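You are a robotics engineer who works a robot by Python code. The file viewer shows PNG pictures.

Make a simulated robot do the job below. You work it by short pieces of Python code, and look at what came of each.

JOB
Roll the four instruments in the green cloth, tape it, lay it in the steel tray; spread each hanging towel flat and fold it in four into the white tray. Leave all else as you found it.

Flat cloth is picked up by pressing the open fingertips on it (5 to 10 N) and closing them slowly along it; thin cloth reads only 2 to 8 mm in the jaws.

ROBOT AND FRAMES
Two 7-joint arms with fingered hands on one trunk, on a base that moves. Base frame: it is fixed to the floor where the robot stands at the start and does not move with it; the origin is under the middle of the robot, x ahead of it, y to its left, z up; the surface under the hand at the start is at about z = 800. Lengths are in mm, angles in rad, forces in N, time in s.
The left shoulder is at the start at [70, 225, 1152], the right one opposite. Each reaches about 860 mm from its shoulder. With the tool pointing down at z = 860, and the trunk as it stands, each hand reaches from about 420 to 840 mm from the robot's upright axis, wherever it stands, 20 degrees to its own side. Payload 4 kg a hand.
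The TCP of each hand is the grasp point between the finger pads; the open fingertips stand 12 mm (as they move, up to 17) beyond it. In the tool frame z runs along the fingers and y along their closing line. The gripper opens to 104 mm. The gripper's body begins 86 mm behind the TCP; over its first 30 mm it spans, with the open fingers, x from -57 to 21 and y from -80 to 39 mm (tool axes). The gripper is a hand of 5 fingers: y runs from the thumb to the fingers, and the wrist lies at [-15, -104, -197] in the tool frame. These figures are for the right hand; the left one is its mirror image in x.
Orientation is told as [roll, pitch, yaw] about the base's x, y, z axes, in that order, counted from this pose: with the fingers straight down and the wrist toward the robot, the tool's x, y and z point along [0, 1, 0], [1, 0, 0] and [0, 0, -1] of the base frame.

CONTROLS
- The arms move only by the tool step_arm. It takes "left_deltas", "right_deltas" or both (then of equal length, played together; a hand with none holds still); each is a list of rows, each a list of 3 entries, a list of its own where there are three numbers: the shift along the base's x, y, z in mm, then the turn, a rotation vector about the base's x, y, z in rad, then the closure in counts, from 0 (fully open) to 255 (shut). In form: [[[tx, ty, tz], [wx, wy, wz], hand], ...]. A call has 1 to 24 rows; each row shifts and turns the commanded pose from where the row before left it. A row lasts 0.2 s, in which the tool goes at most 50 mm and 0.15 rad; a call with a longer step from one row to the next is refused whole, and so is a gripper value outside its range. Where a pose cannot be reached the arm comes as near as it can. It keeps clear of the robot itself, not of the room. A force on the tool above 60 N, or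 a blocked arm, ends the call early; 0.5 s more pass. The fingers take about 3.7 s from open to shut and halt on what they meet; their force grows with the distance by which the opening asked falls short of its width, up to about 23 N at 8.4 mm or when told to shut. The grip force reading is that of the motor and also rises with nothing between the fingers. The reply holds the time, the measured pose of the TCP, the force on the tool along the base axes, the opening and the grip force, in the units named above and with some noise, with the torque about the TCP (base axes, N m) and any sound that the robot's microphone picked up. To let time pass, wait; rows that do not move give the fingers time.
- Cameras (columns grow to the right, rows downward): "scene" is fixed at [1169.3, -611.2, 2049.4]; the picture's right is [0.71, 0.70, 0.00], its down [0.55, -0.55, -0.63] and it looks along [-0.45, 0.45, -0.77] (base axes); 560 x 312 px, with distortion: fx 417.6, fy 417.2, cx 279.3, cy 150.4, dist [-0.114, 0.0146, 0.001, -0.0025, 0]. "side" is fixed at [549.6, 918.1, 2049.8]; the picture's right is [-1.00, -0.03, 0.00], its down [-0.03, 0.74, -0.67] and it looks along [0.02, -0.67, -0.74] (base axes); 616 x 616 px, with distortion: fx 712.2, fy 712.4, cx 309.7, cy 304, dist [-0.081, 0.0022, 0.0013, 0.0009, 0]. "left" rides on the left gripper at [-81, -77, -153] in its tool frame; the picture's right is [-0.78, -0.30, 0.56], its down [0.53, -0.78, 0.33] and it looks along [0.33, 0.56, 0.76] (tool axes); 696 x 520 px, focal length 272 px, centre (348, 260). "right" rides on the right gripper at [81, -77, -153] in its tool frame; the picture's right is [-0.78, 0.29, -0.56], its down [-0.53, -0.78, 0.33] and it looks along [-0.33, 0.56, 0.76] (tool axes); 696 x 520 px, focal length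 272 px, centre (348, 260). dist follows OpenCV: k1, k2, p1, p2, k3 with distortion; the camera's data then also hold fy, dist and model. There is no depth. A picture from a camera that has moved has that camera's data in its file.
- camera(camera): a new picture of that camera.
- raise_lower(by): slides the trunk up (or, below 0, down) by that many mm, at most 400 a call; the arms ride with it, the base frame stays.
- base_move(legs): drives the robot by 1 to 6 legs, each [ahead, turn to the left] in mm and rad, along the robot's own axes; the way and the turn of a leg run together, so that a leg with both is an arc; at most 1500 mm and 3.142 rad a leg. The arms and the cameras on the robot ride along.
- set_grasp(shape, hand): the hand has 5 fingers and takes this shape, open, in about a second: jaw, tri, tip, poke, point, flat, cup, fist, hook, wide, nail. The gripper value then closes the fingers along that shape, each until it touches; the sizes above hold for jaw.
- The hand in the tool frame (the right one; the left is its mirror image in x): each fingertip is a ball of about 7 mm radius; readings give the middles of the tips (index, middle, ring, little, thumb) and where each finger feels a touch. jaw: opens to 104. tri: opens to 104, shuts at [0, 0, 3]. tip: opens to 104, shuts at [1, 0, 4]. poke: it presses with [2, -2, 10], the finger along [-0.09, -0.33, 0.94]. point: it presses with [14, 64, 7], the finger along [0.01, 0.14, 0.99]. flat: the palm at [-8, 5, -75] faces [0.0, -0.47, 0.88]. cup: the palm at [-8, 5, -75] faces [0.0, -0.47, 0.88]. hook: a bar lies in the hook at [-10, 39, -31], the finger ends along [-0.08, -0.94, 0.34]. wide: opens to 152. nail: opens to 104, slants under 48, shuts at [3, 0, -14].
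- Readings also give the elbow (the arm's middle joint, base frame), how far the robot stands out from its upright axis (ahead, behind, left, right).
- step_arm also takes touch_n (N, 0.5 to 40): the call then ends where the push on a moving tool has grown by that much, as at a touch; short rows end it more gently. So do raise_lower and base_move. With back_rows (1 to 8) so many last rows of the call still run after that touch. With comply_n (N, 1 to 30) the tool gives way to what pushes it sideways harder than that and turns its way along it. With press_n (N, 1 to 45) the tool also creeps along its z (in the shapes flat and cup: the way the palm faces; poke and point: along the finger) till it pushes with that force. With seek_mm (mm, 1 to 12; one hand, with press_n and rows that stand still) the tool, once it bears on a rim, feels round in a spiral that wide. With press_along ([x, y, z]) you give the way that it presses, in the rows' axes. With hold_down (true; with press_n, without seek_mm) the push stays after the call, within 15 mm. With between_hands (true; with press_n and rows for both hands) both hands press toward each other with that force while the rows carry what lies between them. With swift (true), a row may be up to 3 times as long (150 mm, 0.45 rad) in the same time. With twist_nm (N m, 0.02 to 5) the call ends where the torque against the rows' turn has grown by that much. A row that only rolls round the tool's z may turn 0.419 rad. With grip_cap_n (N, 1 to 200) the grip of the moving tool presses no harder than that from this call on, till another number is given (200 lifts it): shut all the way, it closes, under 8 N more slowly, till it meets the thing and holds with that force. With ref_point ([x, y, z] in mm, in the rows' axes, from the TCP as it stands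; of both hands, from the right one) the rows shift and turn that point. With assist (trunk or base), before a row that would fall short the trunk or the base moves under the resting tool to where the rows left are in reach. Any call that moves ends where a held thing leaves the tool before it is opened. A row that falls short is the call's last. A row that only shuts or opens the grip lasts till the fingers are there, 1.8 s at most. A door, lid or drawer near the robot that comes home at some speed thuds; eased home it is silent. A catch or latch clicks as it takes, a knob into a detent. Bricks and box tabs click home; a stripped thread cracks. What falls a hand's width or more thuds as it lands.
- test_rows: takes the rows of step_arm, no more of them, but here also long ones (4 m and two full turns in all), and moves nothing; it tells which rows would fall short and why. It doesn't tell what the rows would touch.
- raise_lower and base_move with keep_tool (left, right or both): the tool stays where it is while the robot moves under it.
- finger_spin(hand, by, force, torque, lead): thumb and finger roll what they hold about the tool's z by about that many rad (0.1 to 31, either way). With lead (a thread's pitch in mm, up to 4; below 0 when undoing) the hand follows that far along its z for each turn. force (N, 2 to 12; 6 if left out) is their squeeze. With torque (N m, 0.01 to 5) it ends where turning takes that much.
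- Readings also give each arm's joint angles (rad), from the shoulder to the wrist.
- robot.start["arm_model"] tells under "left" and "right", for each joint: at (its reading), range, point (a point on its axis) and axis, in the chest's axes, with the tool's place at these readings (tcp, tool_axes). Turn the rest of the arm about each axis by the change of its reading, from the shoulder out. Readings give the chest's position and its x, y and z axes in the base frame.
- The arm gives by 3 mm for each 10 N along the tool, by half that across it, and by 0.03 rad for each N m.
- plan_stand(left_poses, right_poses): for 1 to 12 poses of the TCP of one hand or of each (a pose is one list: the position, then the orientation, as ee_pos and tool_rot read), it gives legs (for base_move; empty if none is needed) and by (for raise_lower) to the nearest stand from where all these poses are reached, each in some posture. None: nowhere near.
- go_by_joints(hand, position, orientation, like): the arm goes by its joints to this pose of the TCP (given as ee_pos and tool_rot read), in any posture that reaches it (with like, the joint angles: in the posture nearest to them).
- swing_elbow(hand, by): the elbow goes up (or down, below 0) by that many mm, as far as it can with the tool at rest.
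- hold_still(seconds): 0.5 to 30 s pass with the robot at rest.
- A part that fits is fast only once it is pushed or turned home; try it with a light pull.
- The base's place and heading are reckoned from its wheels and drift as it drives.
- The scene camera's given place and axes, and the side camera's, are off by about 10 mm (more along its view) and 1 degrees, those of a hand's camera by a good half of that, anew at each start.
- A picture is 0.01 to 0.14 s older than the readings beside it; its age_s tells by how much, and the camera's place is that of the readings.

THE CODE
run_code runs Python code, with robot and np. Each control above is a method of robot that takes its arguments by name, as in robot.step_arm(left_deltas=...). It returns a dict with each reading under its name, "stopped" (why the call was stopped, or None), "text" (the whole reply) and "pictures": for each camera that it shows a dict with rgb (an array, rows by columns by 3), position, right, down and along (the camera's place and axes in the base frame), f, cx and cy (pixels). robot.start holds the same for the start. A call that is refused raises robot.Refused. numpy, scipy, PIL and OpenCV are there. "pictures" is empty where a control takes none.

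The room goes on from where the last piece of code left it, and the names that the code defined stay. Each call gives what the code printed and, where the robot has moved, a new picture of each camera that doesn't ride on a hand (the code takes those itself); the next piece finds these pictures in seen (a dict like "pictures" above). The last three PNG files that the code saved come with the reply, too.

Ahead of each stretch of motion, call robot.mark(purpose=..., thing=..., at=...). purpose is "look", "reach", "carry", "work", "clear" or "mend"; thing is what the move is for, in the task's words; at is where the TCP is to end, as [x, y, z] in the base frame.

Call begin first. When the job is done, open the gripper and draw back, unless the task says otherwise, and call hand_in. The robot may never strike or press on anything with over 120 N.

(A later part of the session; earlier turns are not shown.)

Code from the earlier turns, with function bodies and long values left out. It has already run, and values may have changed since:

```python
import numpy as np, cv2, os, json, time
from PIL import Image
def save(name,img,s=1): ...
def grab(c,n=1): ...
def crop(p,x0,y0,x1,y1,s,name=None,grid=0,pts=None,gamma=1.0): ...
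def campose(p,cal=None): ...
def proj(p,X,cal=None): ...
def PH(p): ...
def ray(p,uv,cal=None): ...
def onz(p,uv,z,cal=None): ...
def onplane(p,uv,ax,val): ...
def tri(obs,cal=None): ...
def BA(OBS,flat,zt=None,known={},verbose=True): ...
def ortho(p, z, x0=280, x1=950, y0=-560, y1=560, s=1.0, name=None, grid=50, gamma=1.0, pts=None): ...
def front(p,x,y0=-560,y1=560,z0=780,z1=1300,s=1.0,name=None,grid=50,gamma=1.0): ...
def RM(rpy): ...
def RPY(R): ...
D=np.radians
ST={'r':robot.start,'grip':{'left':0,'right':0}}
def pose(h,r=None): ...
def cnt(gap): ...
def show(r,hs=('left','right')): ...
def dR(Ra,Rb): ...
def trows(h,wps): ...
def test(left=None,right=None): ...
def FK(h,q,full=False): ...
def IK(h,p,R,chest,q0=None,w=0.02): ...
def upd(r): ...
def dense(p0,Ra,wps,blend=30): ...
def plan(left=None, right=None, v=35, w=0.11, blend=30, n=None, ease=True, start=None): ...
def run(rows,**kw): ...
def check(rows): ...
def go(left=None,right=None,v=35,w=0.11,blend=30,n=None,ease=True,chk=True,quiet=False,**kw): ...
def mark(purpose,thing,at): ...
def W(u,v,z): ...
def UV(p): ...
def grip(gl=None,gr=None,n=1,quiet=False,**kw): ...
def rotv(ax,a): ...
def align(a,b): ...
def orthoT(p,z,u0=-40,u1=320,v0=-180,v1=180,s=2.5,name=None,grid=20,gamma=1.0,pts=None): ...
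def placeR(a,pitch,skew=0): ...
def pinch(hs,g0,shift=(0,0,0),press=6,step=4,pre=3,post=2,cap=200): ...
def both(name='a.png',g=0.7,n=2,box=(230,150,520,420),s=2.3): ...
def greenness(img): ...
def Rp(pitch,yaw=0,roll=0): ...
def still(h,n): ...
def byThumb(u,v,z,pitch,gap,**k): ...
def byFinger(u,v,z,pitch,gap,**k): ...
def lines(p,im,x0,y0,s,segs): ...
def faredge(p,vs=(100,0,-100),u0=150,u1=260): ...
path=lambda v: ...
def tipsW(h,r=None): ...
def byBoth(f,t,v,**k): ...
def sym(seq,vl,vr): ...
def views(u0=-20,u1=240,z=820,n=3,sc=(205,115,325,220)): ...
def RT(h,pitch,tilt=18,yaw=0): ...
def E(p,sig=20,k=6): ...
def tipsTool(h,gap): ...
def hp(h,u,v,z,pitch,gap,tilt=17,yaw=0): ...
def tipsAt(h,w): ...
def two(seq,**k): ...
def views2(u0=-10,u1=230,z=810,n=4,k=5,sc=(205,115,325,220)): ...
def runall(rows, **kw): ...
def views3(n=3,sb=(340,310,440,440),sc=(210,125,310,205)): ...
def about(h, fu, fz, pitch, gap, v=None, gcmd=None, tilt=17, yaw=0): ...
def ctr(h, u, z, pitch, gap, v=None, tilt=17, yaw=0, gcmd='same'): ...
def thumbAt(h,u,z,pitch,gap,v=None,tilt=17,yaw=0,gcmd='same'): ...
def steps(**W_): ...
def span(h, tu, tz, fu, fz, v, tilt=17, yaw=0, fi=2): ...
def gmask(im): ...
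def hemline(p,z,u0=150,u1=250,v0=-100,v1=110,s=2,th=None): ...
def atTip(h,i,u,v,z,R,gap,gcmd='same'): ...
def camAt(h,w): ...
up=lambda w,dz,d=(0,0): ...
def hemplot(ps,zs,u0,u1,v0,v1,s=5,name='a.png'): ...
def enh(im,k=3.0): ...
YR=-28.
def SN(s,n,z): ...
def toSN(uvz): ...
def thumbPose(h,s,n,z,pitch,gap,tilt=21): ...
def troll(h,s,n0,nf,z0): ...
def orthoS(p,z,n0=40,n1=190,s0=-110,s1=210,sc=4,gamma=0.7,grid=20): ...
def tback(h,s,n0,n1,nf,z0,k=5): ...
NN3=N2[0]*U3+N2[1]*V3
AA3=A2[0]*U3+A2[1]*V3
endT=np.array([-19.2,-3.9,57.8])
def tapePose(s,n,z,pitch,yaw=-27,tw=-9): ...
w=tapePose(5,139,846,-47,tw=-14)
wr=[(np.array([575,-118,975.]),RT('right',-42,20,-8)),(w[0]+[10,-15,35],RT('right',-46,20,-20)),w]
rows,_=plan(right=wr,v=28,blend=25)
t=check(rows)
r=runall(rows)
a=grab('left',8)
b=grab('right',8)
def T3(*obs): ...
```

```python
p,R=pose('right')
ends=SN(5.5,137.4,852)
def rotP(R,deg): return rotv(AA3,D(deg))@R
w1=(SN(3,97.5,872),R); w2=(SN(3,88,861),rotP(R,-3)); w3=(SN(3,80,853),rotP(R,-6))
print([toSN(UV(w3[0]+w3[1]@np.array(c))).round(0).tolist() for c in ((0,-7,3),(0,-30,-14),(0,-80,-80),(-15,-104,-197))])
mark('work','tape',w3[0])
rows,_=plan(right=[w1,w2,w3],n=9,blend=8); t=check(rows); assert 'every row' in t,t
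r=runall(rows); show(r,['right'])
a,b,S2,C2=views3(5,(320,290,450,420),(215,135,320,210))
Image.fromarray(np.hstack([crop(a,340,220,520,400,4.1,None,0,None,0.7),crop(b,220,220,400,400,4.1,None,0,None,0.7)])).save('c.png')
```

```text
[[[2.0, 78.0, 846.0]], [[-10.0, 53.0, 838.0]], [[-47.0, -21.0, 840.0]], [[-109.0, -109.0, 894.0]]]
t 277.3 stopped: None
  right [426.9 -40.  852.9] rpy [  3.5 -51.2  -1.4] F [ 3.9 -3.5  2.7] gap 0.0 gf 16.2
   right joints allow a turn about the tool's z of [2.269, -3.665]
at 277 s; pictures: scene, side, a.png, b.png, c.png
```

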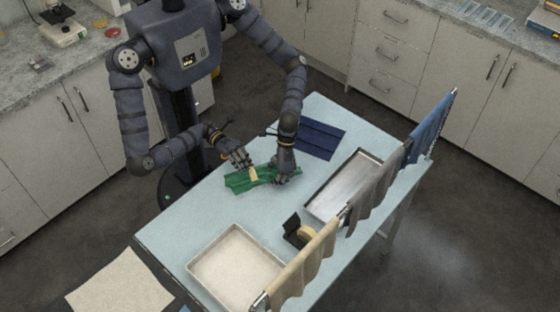

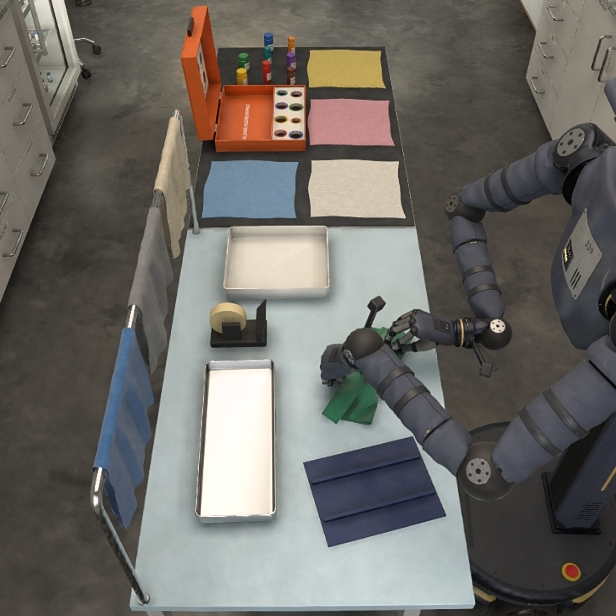

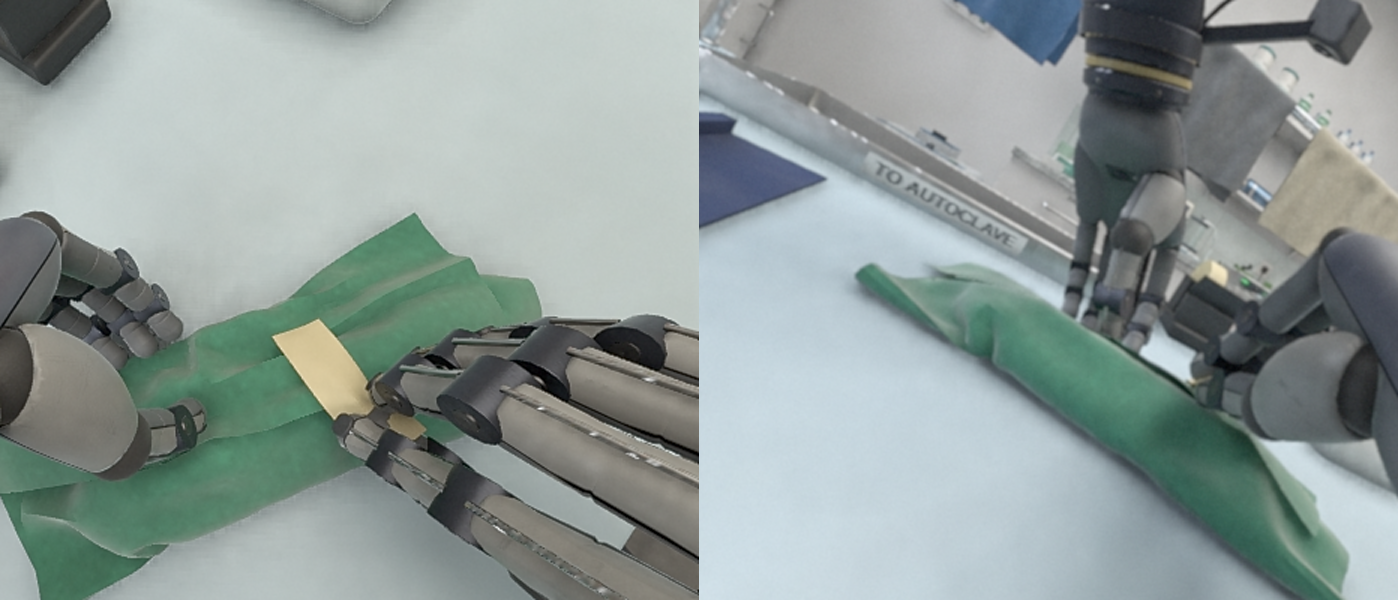

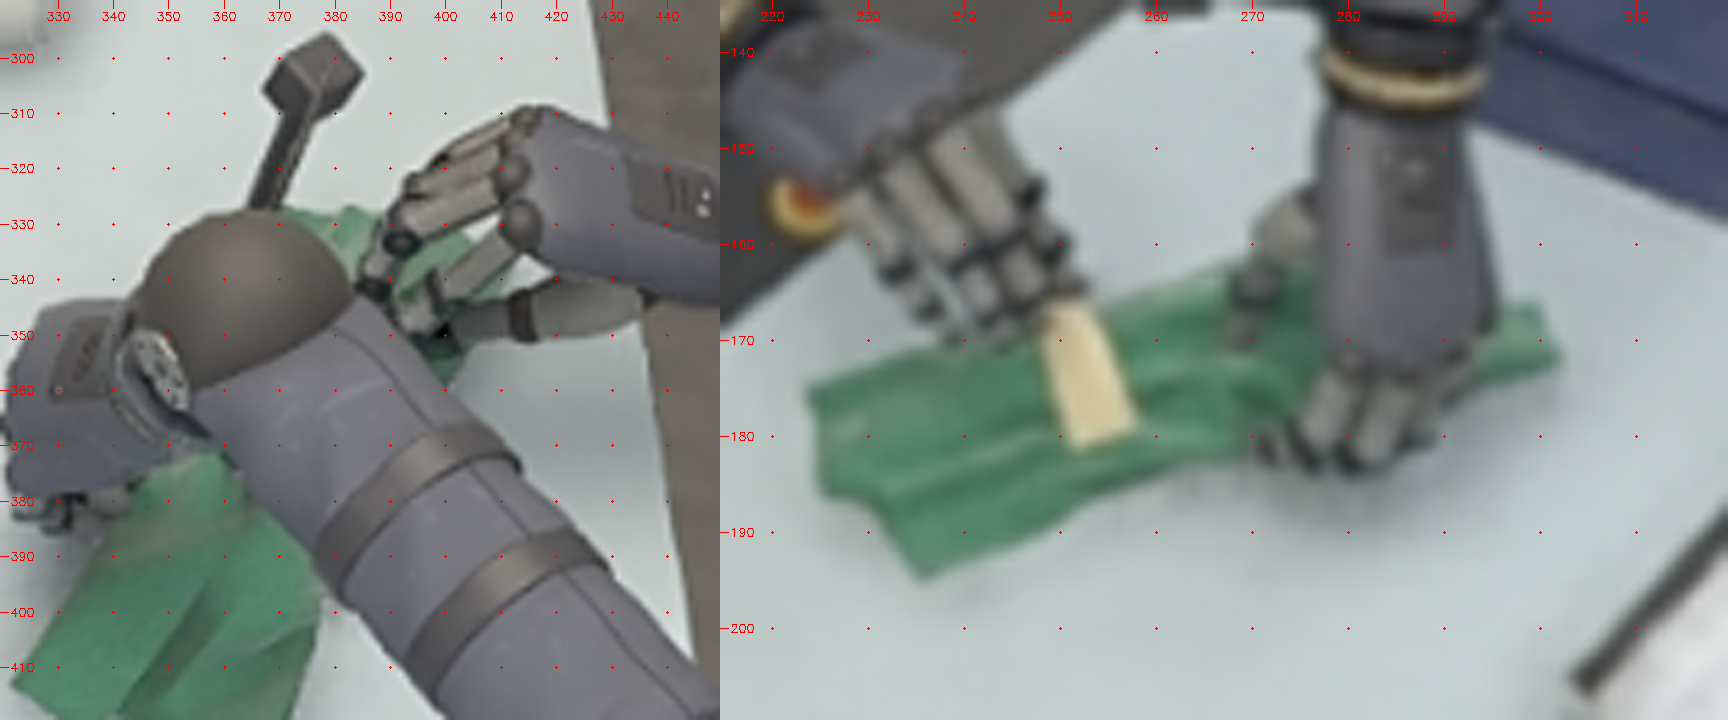

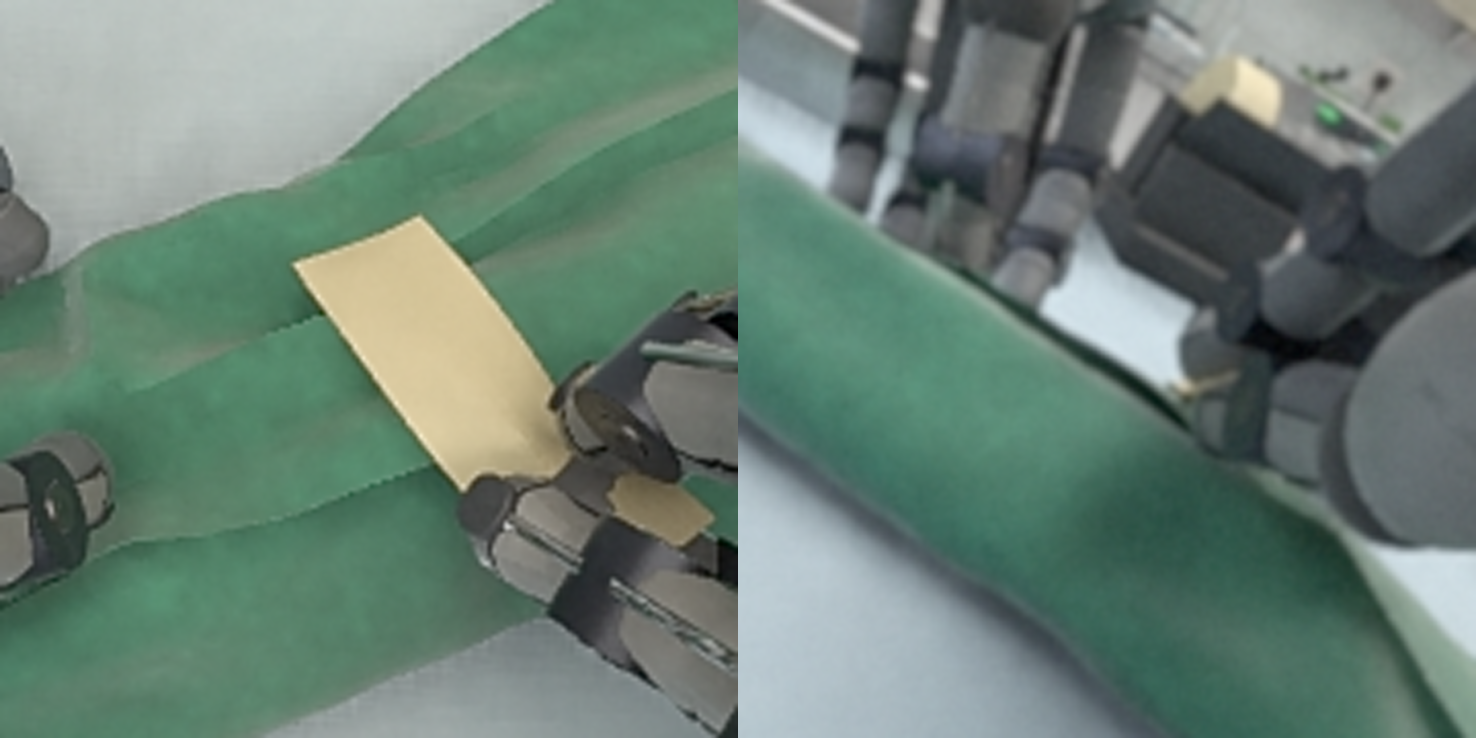

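```python
Rpz=RT('left',22,8,-101)
def tipSN(h,i,s,n,z,R,gap): return (SN(s,n,z)-R@tipsTool(h,gap)[i],R,gap)
pl,Rl=pose('left')
wp=tipSN('left',1,7,125,846,Rpz,12)
print(toSN(tipsAt('left',wp)).round(0).tolist(),toSN(camAt('left',wp)))
wl=[(pl+4*NN3+[0,0,16],Rl,28),(SN(55,132,868),RT('left',19,14,-60),16),(wp[0]+[0,0,14],RT('left',22,9,-95),12),wp]
mark('work','tape',wp[0]-[0,0,14])
rows,_=plan(left=wl,v=25,w=0.14,blend=12); t=check(rows); print(len(rows['left'])); assert 'every row' in t,t
r=runall(rows); show(r,['left'])
r=run({'left':[[[0,0,-2.5],[0,0,0],ST['grip']['left']]]*4+still('left',6)},press_n=7,press_along=[0,0,-1]); show(r); print(toSN(tipsW('left')))
a,b,S2,C2=views3(5,(320,290,450,420),(215,135,320,210))
```

```text
[[1.0, 109.0, 848.0], [7.0, 125.0, 846.0], [11.0, 142.0, 847.0], [11.0, 159.0, 855.0], [27.0, 108.0, 858.0]] [[   6.5   53.1 1035.5]]
12
t 280.2 stopped: None
  left [461.1 -43.6 855.6] rpy [ -8.   22.2 -98. ] F [-2.8  1.3  1.9] gap 11.6 gf 0.0
   left joints allow a turn about the tool's z of [1.047, -2.443]
t 282.7 stopped: None
  left [461.2 -43.9 836.6] rpy [ -8.1  22.1 -97.9] F [-3.2 -1.1  3.3] gap 11.6 gf 0.1
  right [427.1 -40.1 852.5] rpy [  3.5 -51.2  -1.4] F [ 4.1 -3.8  1. ] gap 0.0 gf 15.8
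   left_mean force [-2.4, -0.95, 1.67]
   right_mean force [3.84, -3.5, 1.88]
   left joints allow a turn about the tool's z of [0.873, -1.92]
[[  2.4 109.9 829.9]
 [  7.7 125.4 826.4]
 [ 11.4 141.4 828.7]
 [ 11.6 159.6 836.8]
 [ 27.  107.6 838.9]]
at 283 s; pictures: scene, side, a.png, b.png
```

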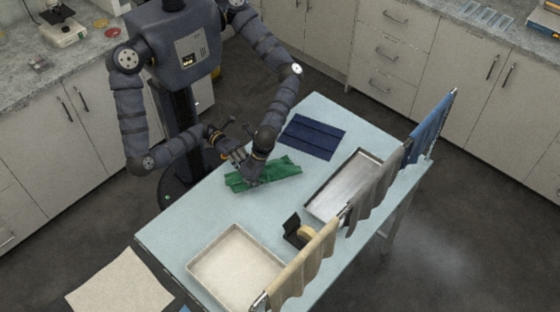

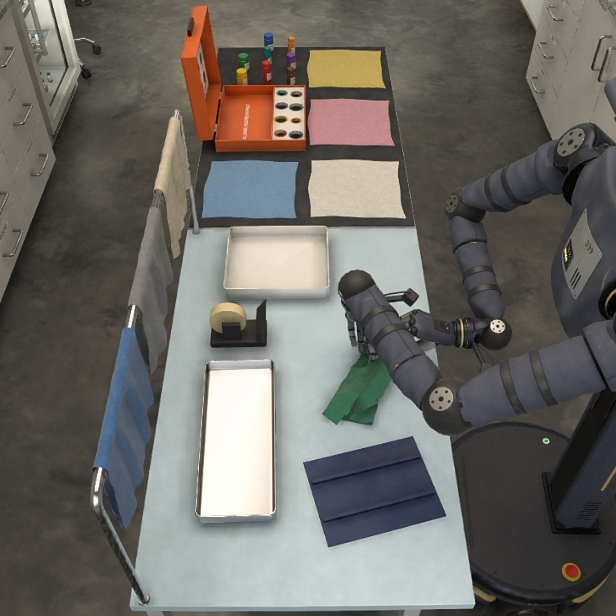

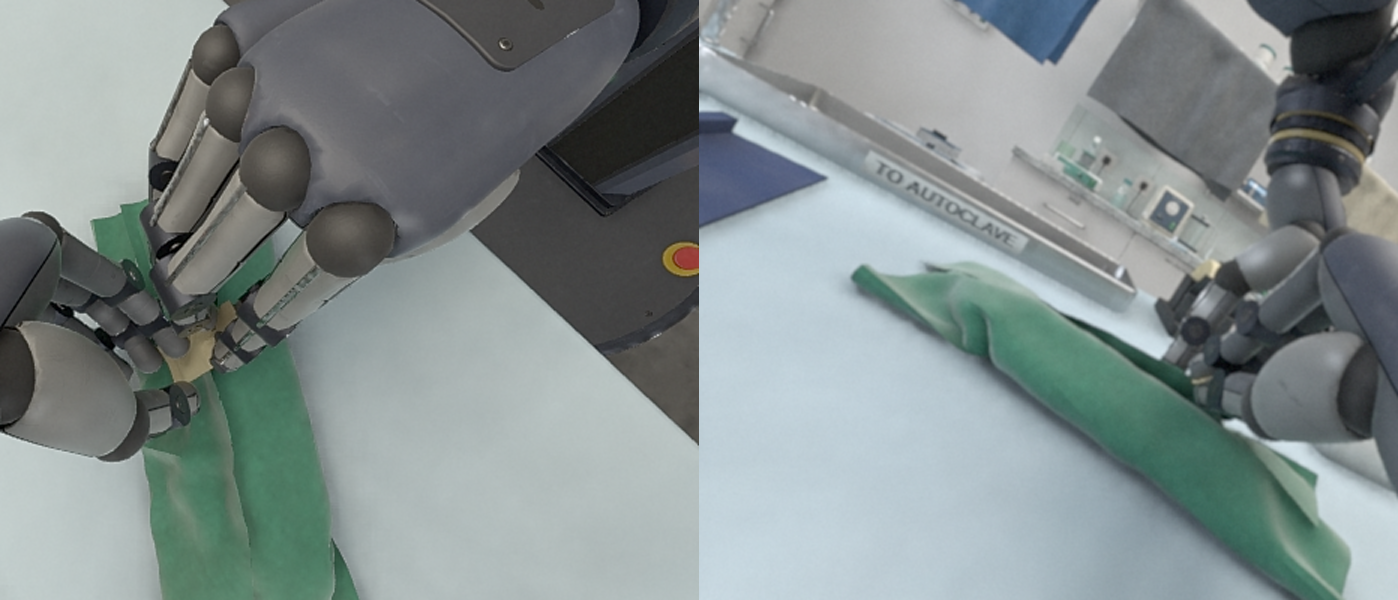

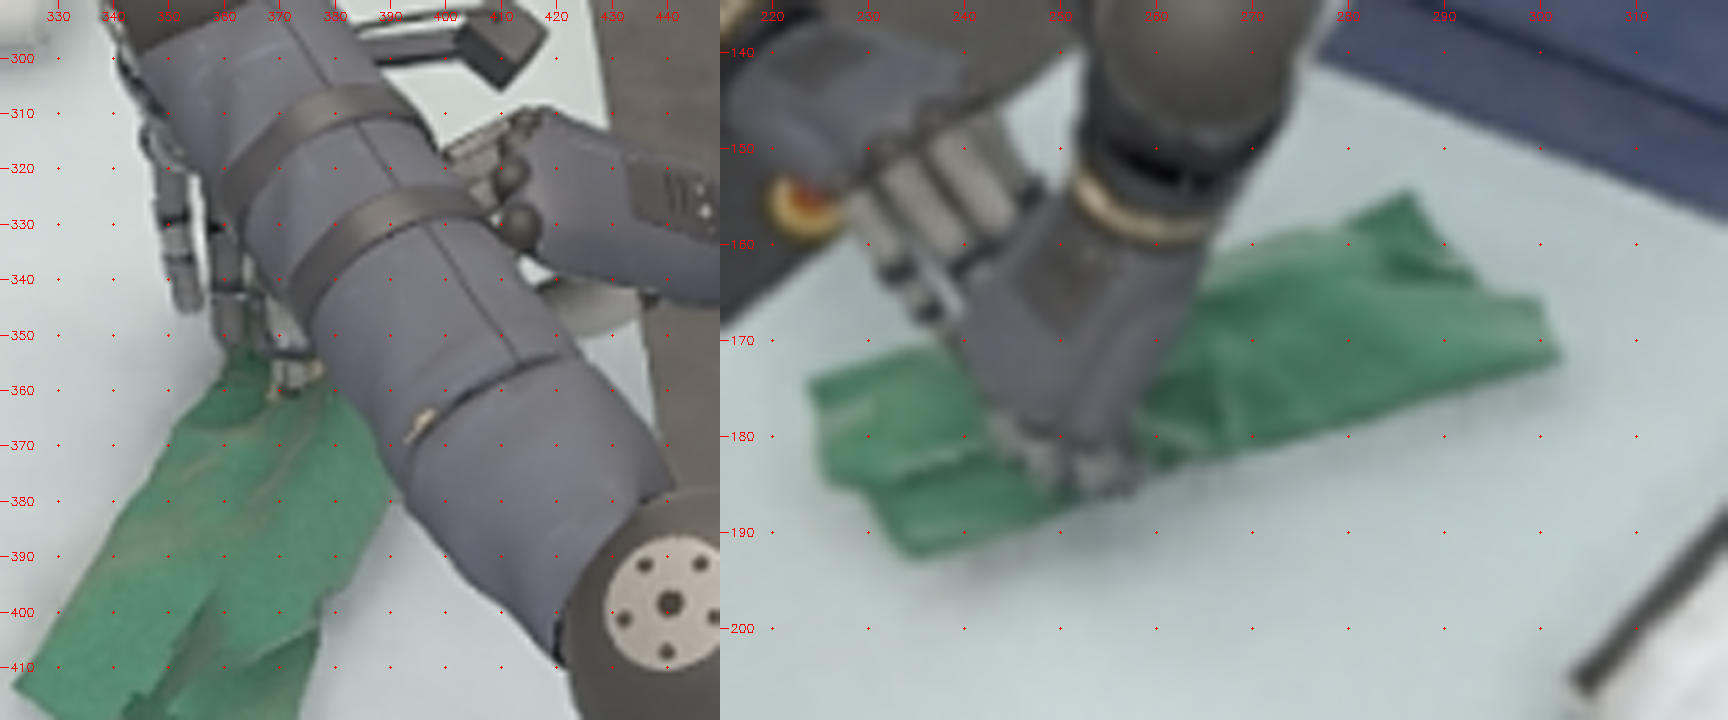

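```python
r=run({'left':still('left',6)},press_n=8,press_along=[0,0,-1]); show(r); print(toSN(tipsW('left')))
a=grab('left',8); b=grab('right',8)
Image.fromarray(np.hstack([crop(a,300,230,440,370,5.3,None,0,None,0.7),crop(b,260,250,400,390,5.3,None,0,None,0.7)])).save('a.png')
Image.fromarray(orthoS(a,825,40,175)).save('b.png')
```

```text
t 284.2 stopped: None
  left [460.8 -43.7 826.6] rpy [ -8.1  22.1 -97.9] F [-1.1 -0.9  1.9] gap 11.6 gf 0.1
  right [427.  -40.  852.9] rpy [  3.5 -51.2  -1.4] F [ 4.  -3.1  2.3] gap 0.0 gf 15.7
   left_mean force [-2.75, -0.81, 1.75]
   right_mean force [4.02, -3.37, 1.93]
   left joints allow a turn about the tool's z of [0.873, -2.443]
[[  1.2 108.8 818.8]
 [  7.7 125.  816.4]
 [ 11.4 140.9 818.7]
 [ 11.6 159.1 826.8]
 [ 27.  107.1 828.9]]
at 284 s; pictures: scene, side, a.png, b.png
```

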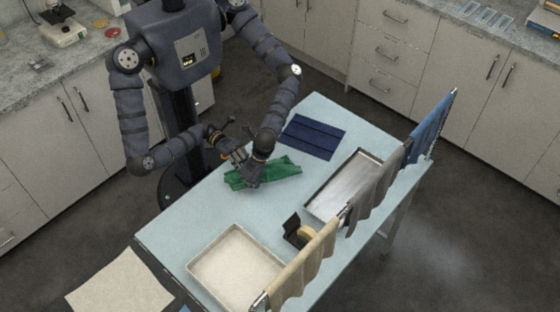

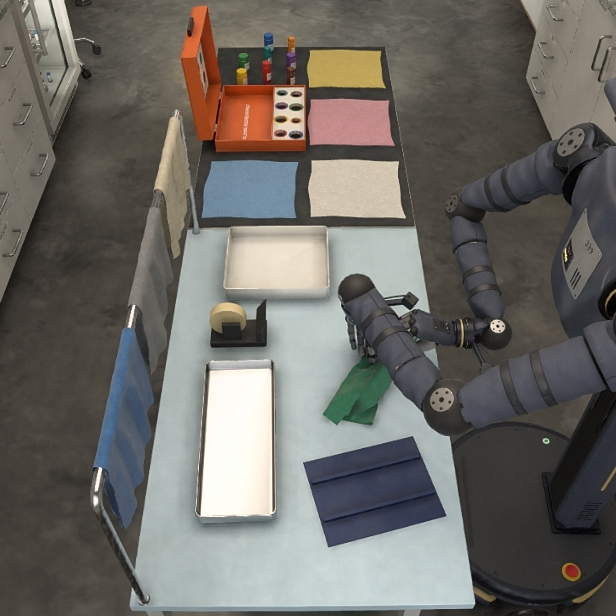

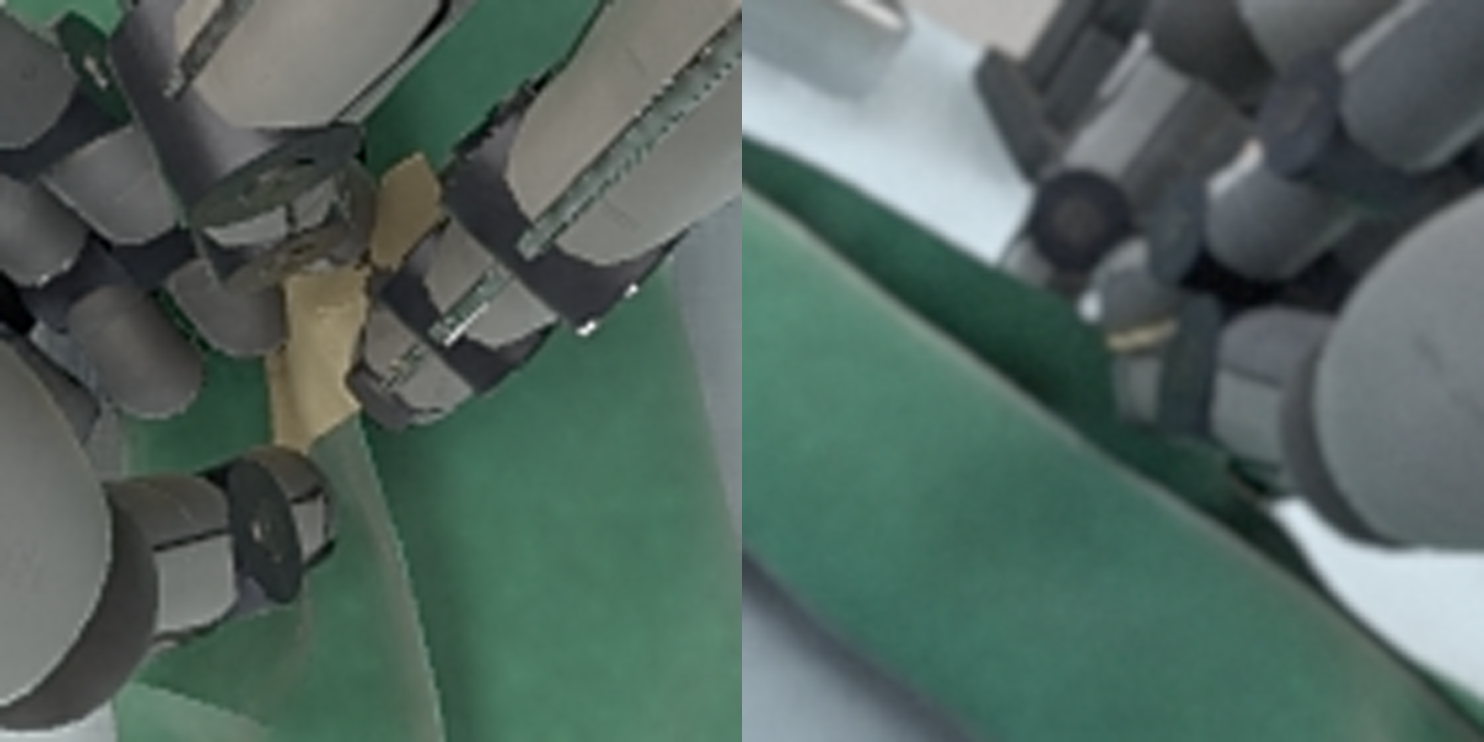

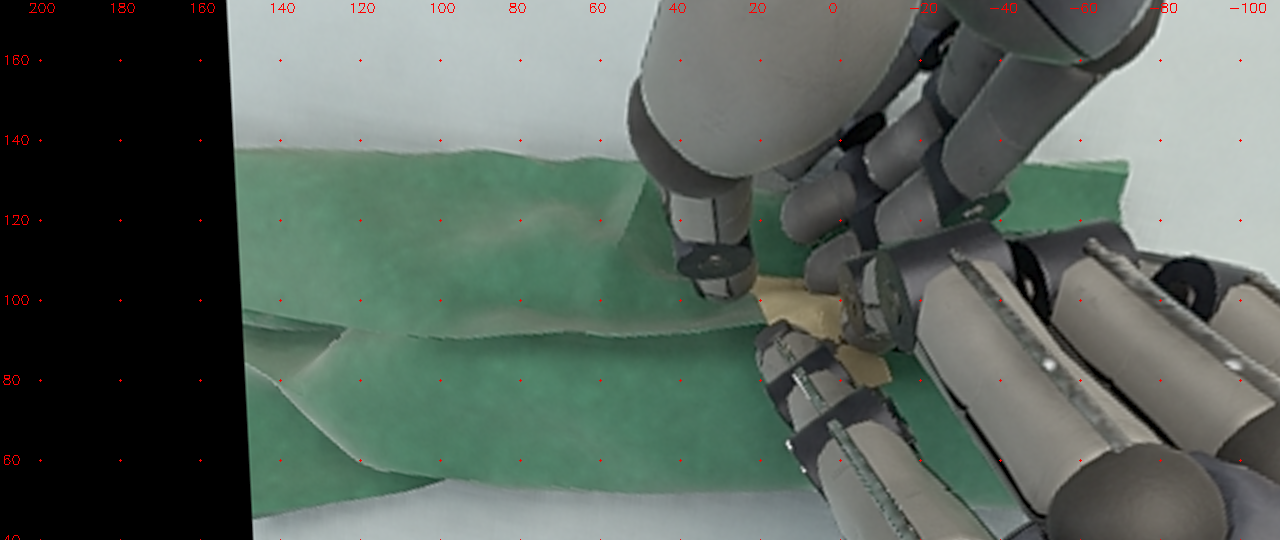

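```python
pl,Rl=pose('left')
mark('mend','tape',pl+[0,0,34])
rows,_=plan(left=[(pl+4*NN3+[0,0,12],Rl),(pl+12*NN3+8*AA3+[0,0,36],Rl)],n=6,blend=6)
r=runall(rows); show(r)
a=grab('left',8); b=grab('right',8); S2=grab('side',8); C2=grab('scene',12)
Image.fromarray(np.hstack([crop(a,290,230,450,390,4.6,None,0,None,0.7),crop(b,220,230,380,390,4.6,None,0,None,0.7)])).save('a.png')
Image.fromarray(np.vstack([orthoS(p,825,40,175) for p in (a,C2)])).save('b.png')
crop(S2,320,300,430,430,8,'c.png',0,None,0.7)
```

```text
t 285.8 stopped: None
  left [474.8 -41.6 862.7] rpy [ -8.   22.1 -97.9] F [-0.9 -0.9  1. ] gap 11.4 gf 0.1
  right [427.  -40.1 852.9] rpy [  3.5 -51.2  -1.4] F [ 3.9 -3.2  2.4] gap 0.0 gf 15.7
   left joints allow a turn about the tool's z of [0.873, -2.443]
at 286 s; pictures: scene, side, a.png, b.png, c.png
```

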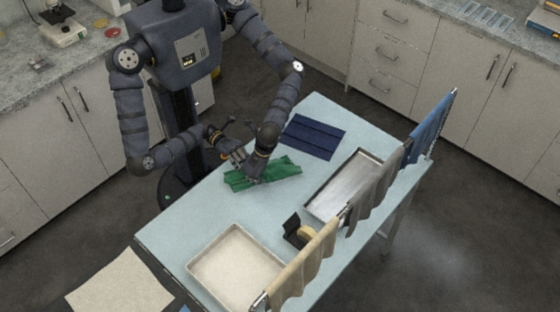

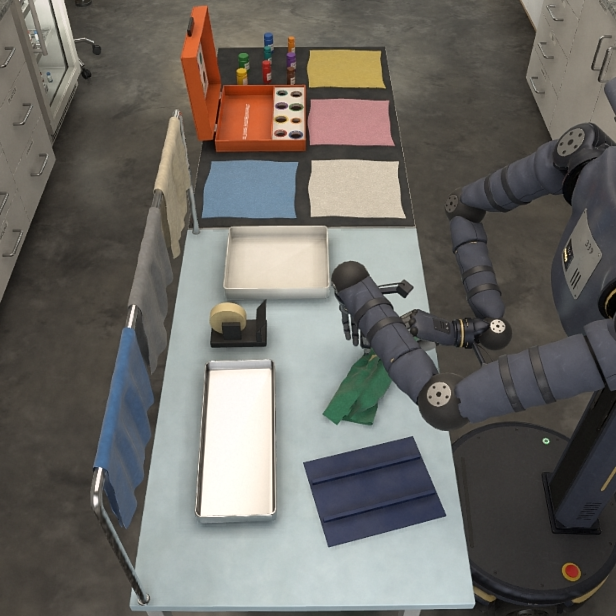

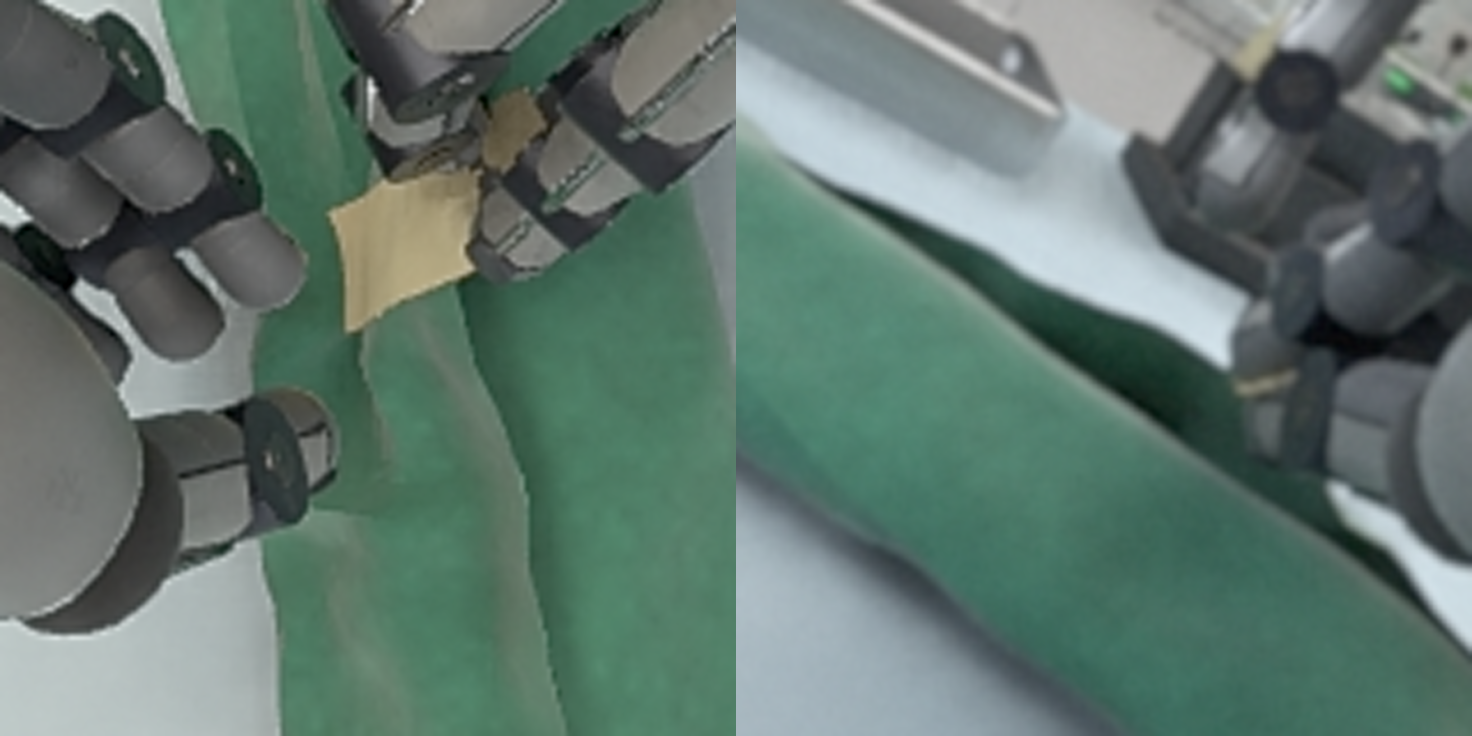

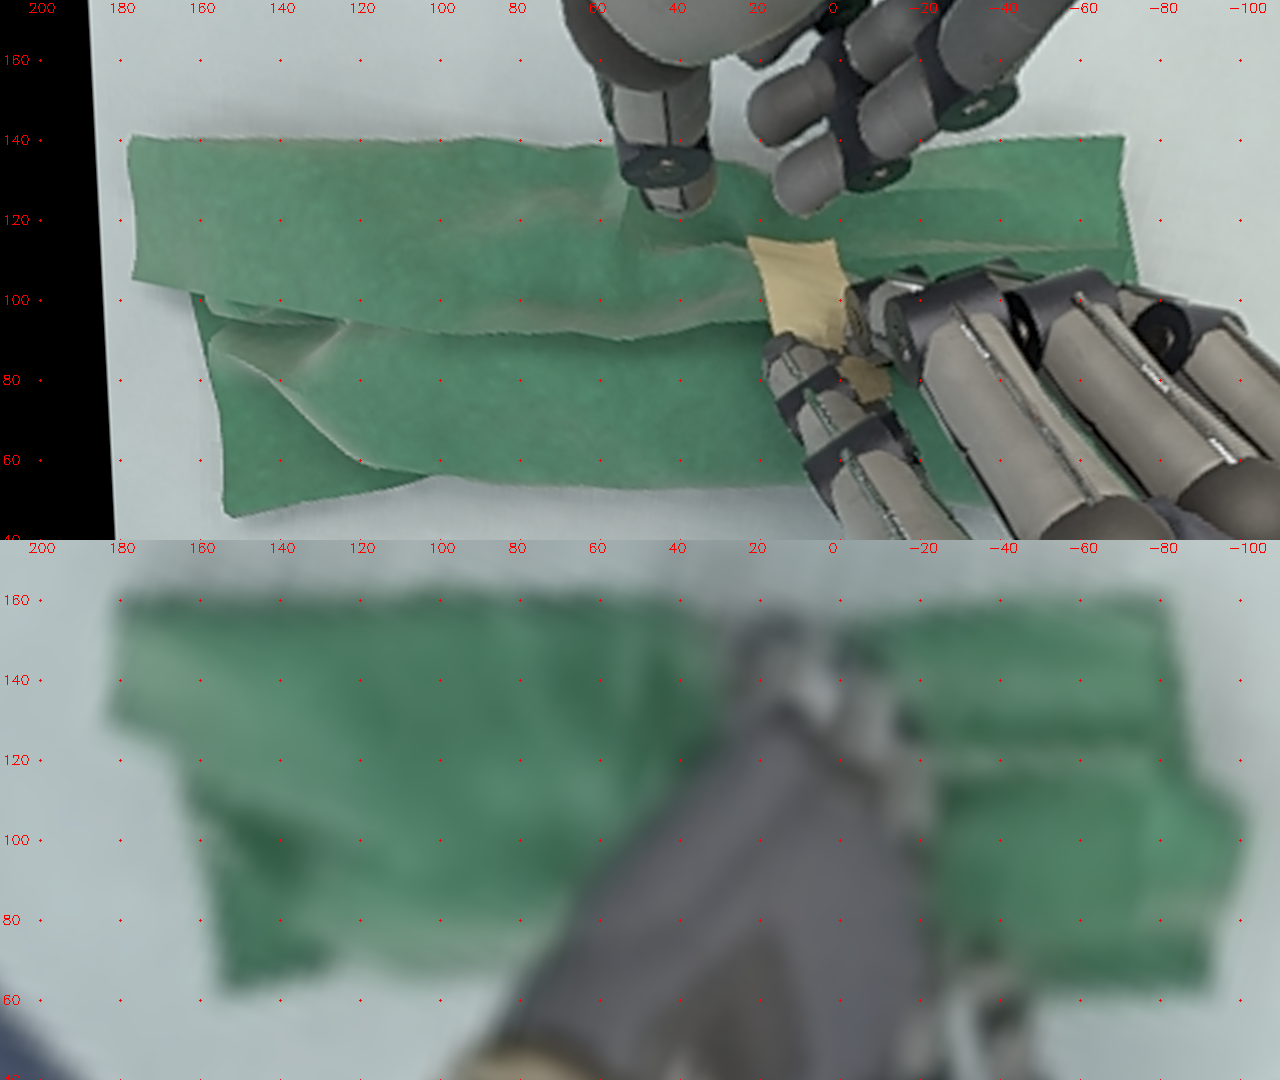

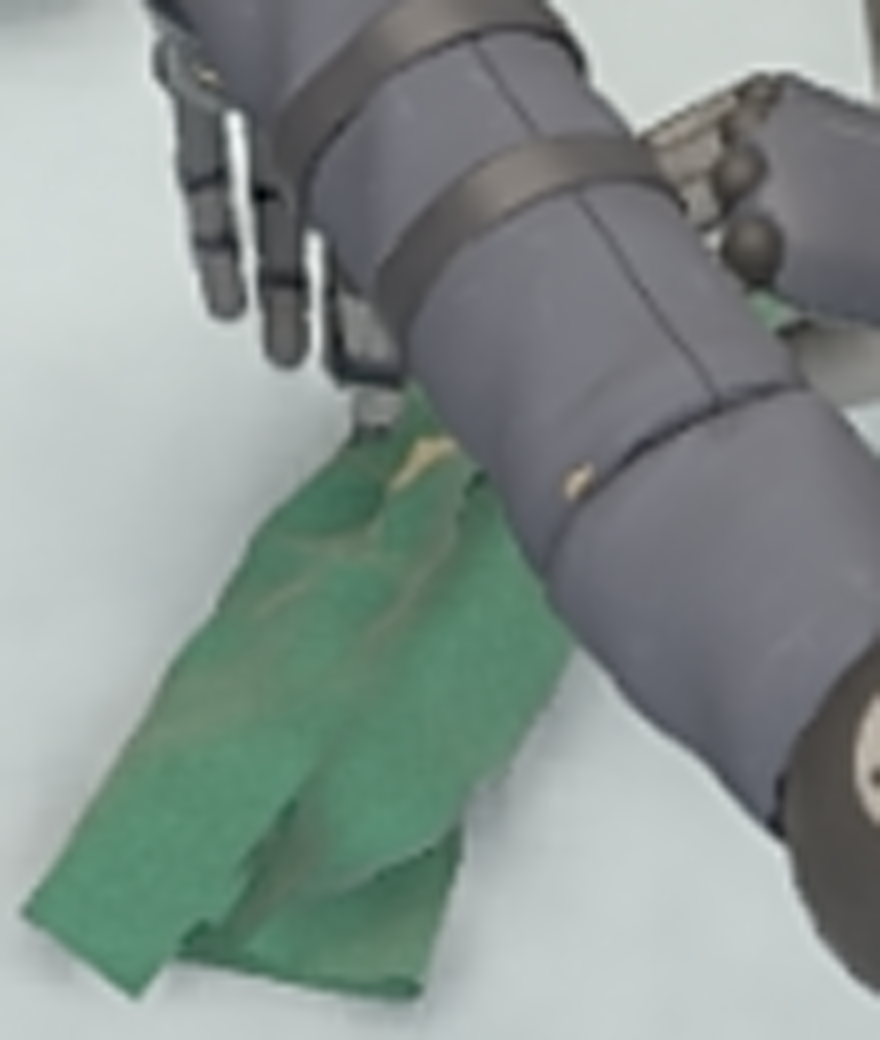

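```python
def spanPose(h,s,nt,zt,nf,zf,tilt=15,yaw=None,gcmd=None):
    # thumb centre at (nt,zt), middle fingertip centre at (nf,zf)
    yaw=YR if yaw is None else yaw
    gap=np.hypot(nf-nt,zf-zt)-15
    best=None
    for _ in range(3):
        ps=np.arange(-40,80,0.25); e=[]
        for p_ in ps:
            t=tipsTool(h,gap)@RT(h,p_,tilt,yaw).T; d=t[1]-t[4]; e.append(abs(np.arctan2(d[2],d@NN3)-np.arctan2(zf-zt,nf-nt)))
        p_=ps[int(np.argmin(e))]
        t=tipsTool(h,gap)@RT(h,p_,tilt,yaw).T; d=t[1]-t[4]; gap+=np.hypot(nf-nt,zf-zt)-np.hypot(d[2],d@NN3)
    R=RT(h,p_,tilt,yaw); return (SN(s,nt,zt)-R@tipsTool(h,gap)[4],R,gap if gcmd is None else gcmd)
wc=spanPose('left',52,43,811,155,811)
print(wc[2],np.degrees(RPY(wc[1])),toSN(tipsAt('left',wc)).round(0).tolist(),toSN(camAt('left',wc)),toSN(camAt('right',pose('right'))))
pl,Rl=pose('left')
wl=[(SN(50,122,885),RT('left',12,12,-70),wc[2]),(wc[0]+[0,0,62],RT('left',0,15,-34),wc[2]),(wc[0]+[0,0,30],wc[1],wc[2]),wc]
mark('reach','green cloth',wc[0])
rows,_=plan(left=wl,n=17,blend=12); t=check(rows); print(max(np.linalg.norm(x[1]) for x in rows['left'])); assert 'every row' in t,t
r=runall(rows,grip_cap_n=8); show(r); print(toSN(tipsW('left')))
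a,b,S2,C2=views3(5,(320,290,450,420),(215,135,320,210))
Image.fromarray(np.vstack([orthoS(p,825,20,175) for p in (a,C2)])).save('c.png')
```

```text
96.9447907633798 [-15.   -1.8 -24.9] [[46.0, 155.0, 815.0], [62.0, 155.0, 811.0], [79.0, 156.0, 810.0], [97.0, 157.0, 818.0], [52.0, 43.0, 811.0]] [[ 14.1  17.2 981.9]] [[   0.5 -105.6  891.6]]
0.09292680553480774
t 289.7 stopped: None
  left [465.8  -3.2 815.9] rpy [-15.1  -1.9 -24.8] F [-1.8  0.8  1.7] gap 94.0 gf 0.1
  right [427. -40. 853.] rpy [  3.5 -51.2  -1.4] F [ 3.5 -3.4  2.7] gap 0.0 gf 15.8
   left joints allow a turn about the tool's z of [3.491, -1.396]
[[ 46.  155.5 817.9]
 [ 62.4 154.5 810.9]
 [ 79.8 156.  810.6]
 [ 98.4 152.5 823.1]
 [ 52.9  42.3 811.6]]
at 290 s; pictures: scene, side, a.png, b.png, c.png
```

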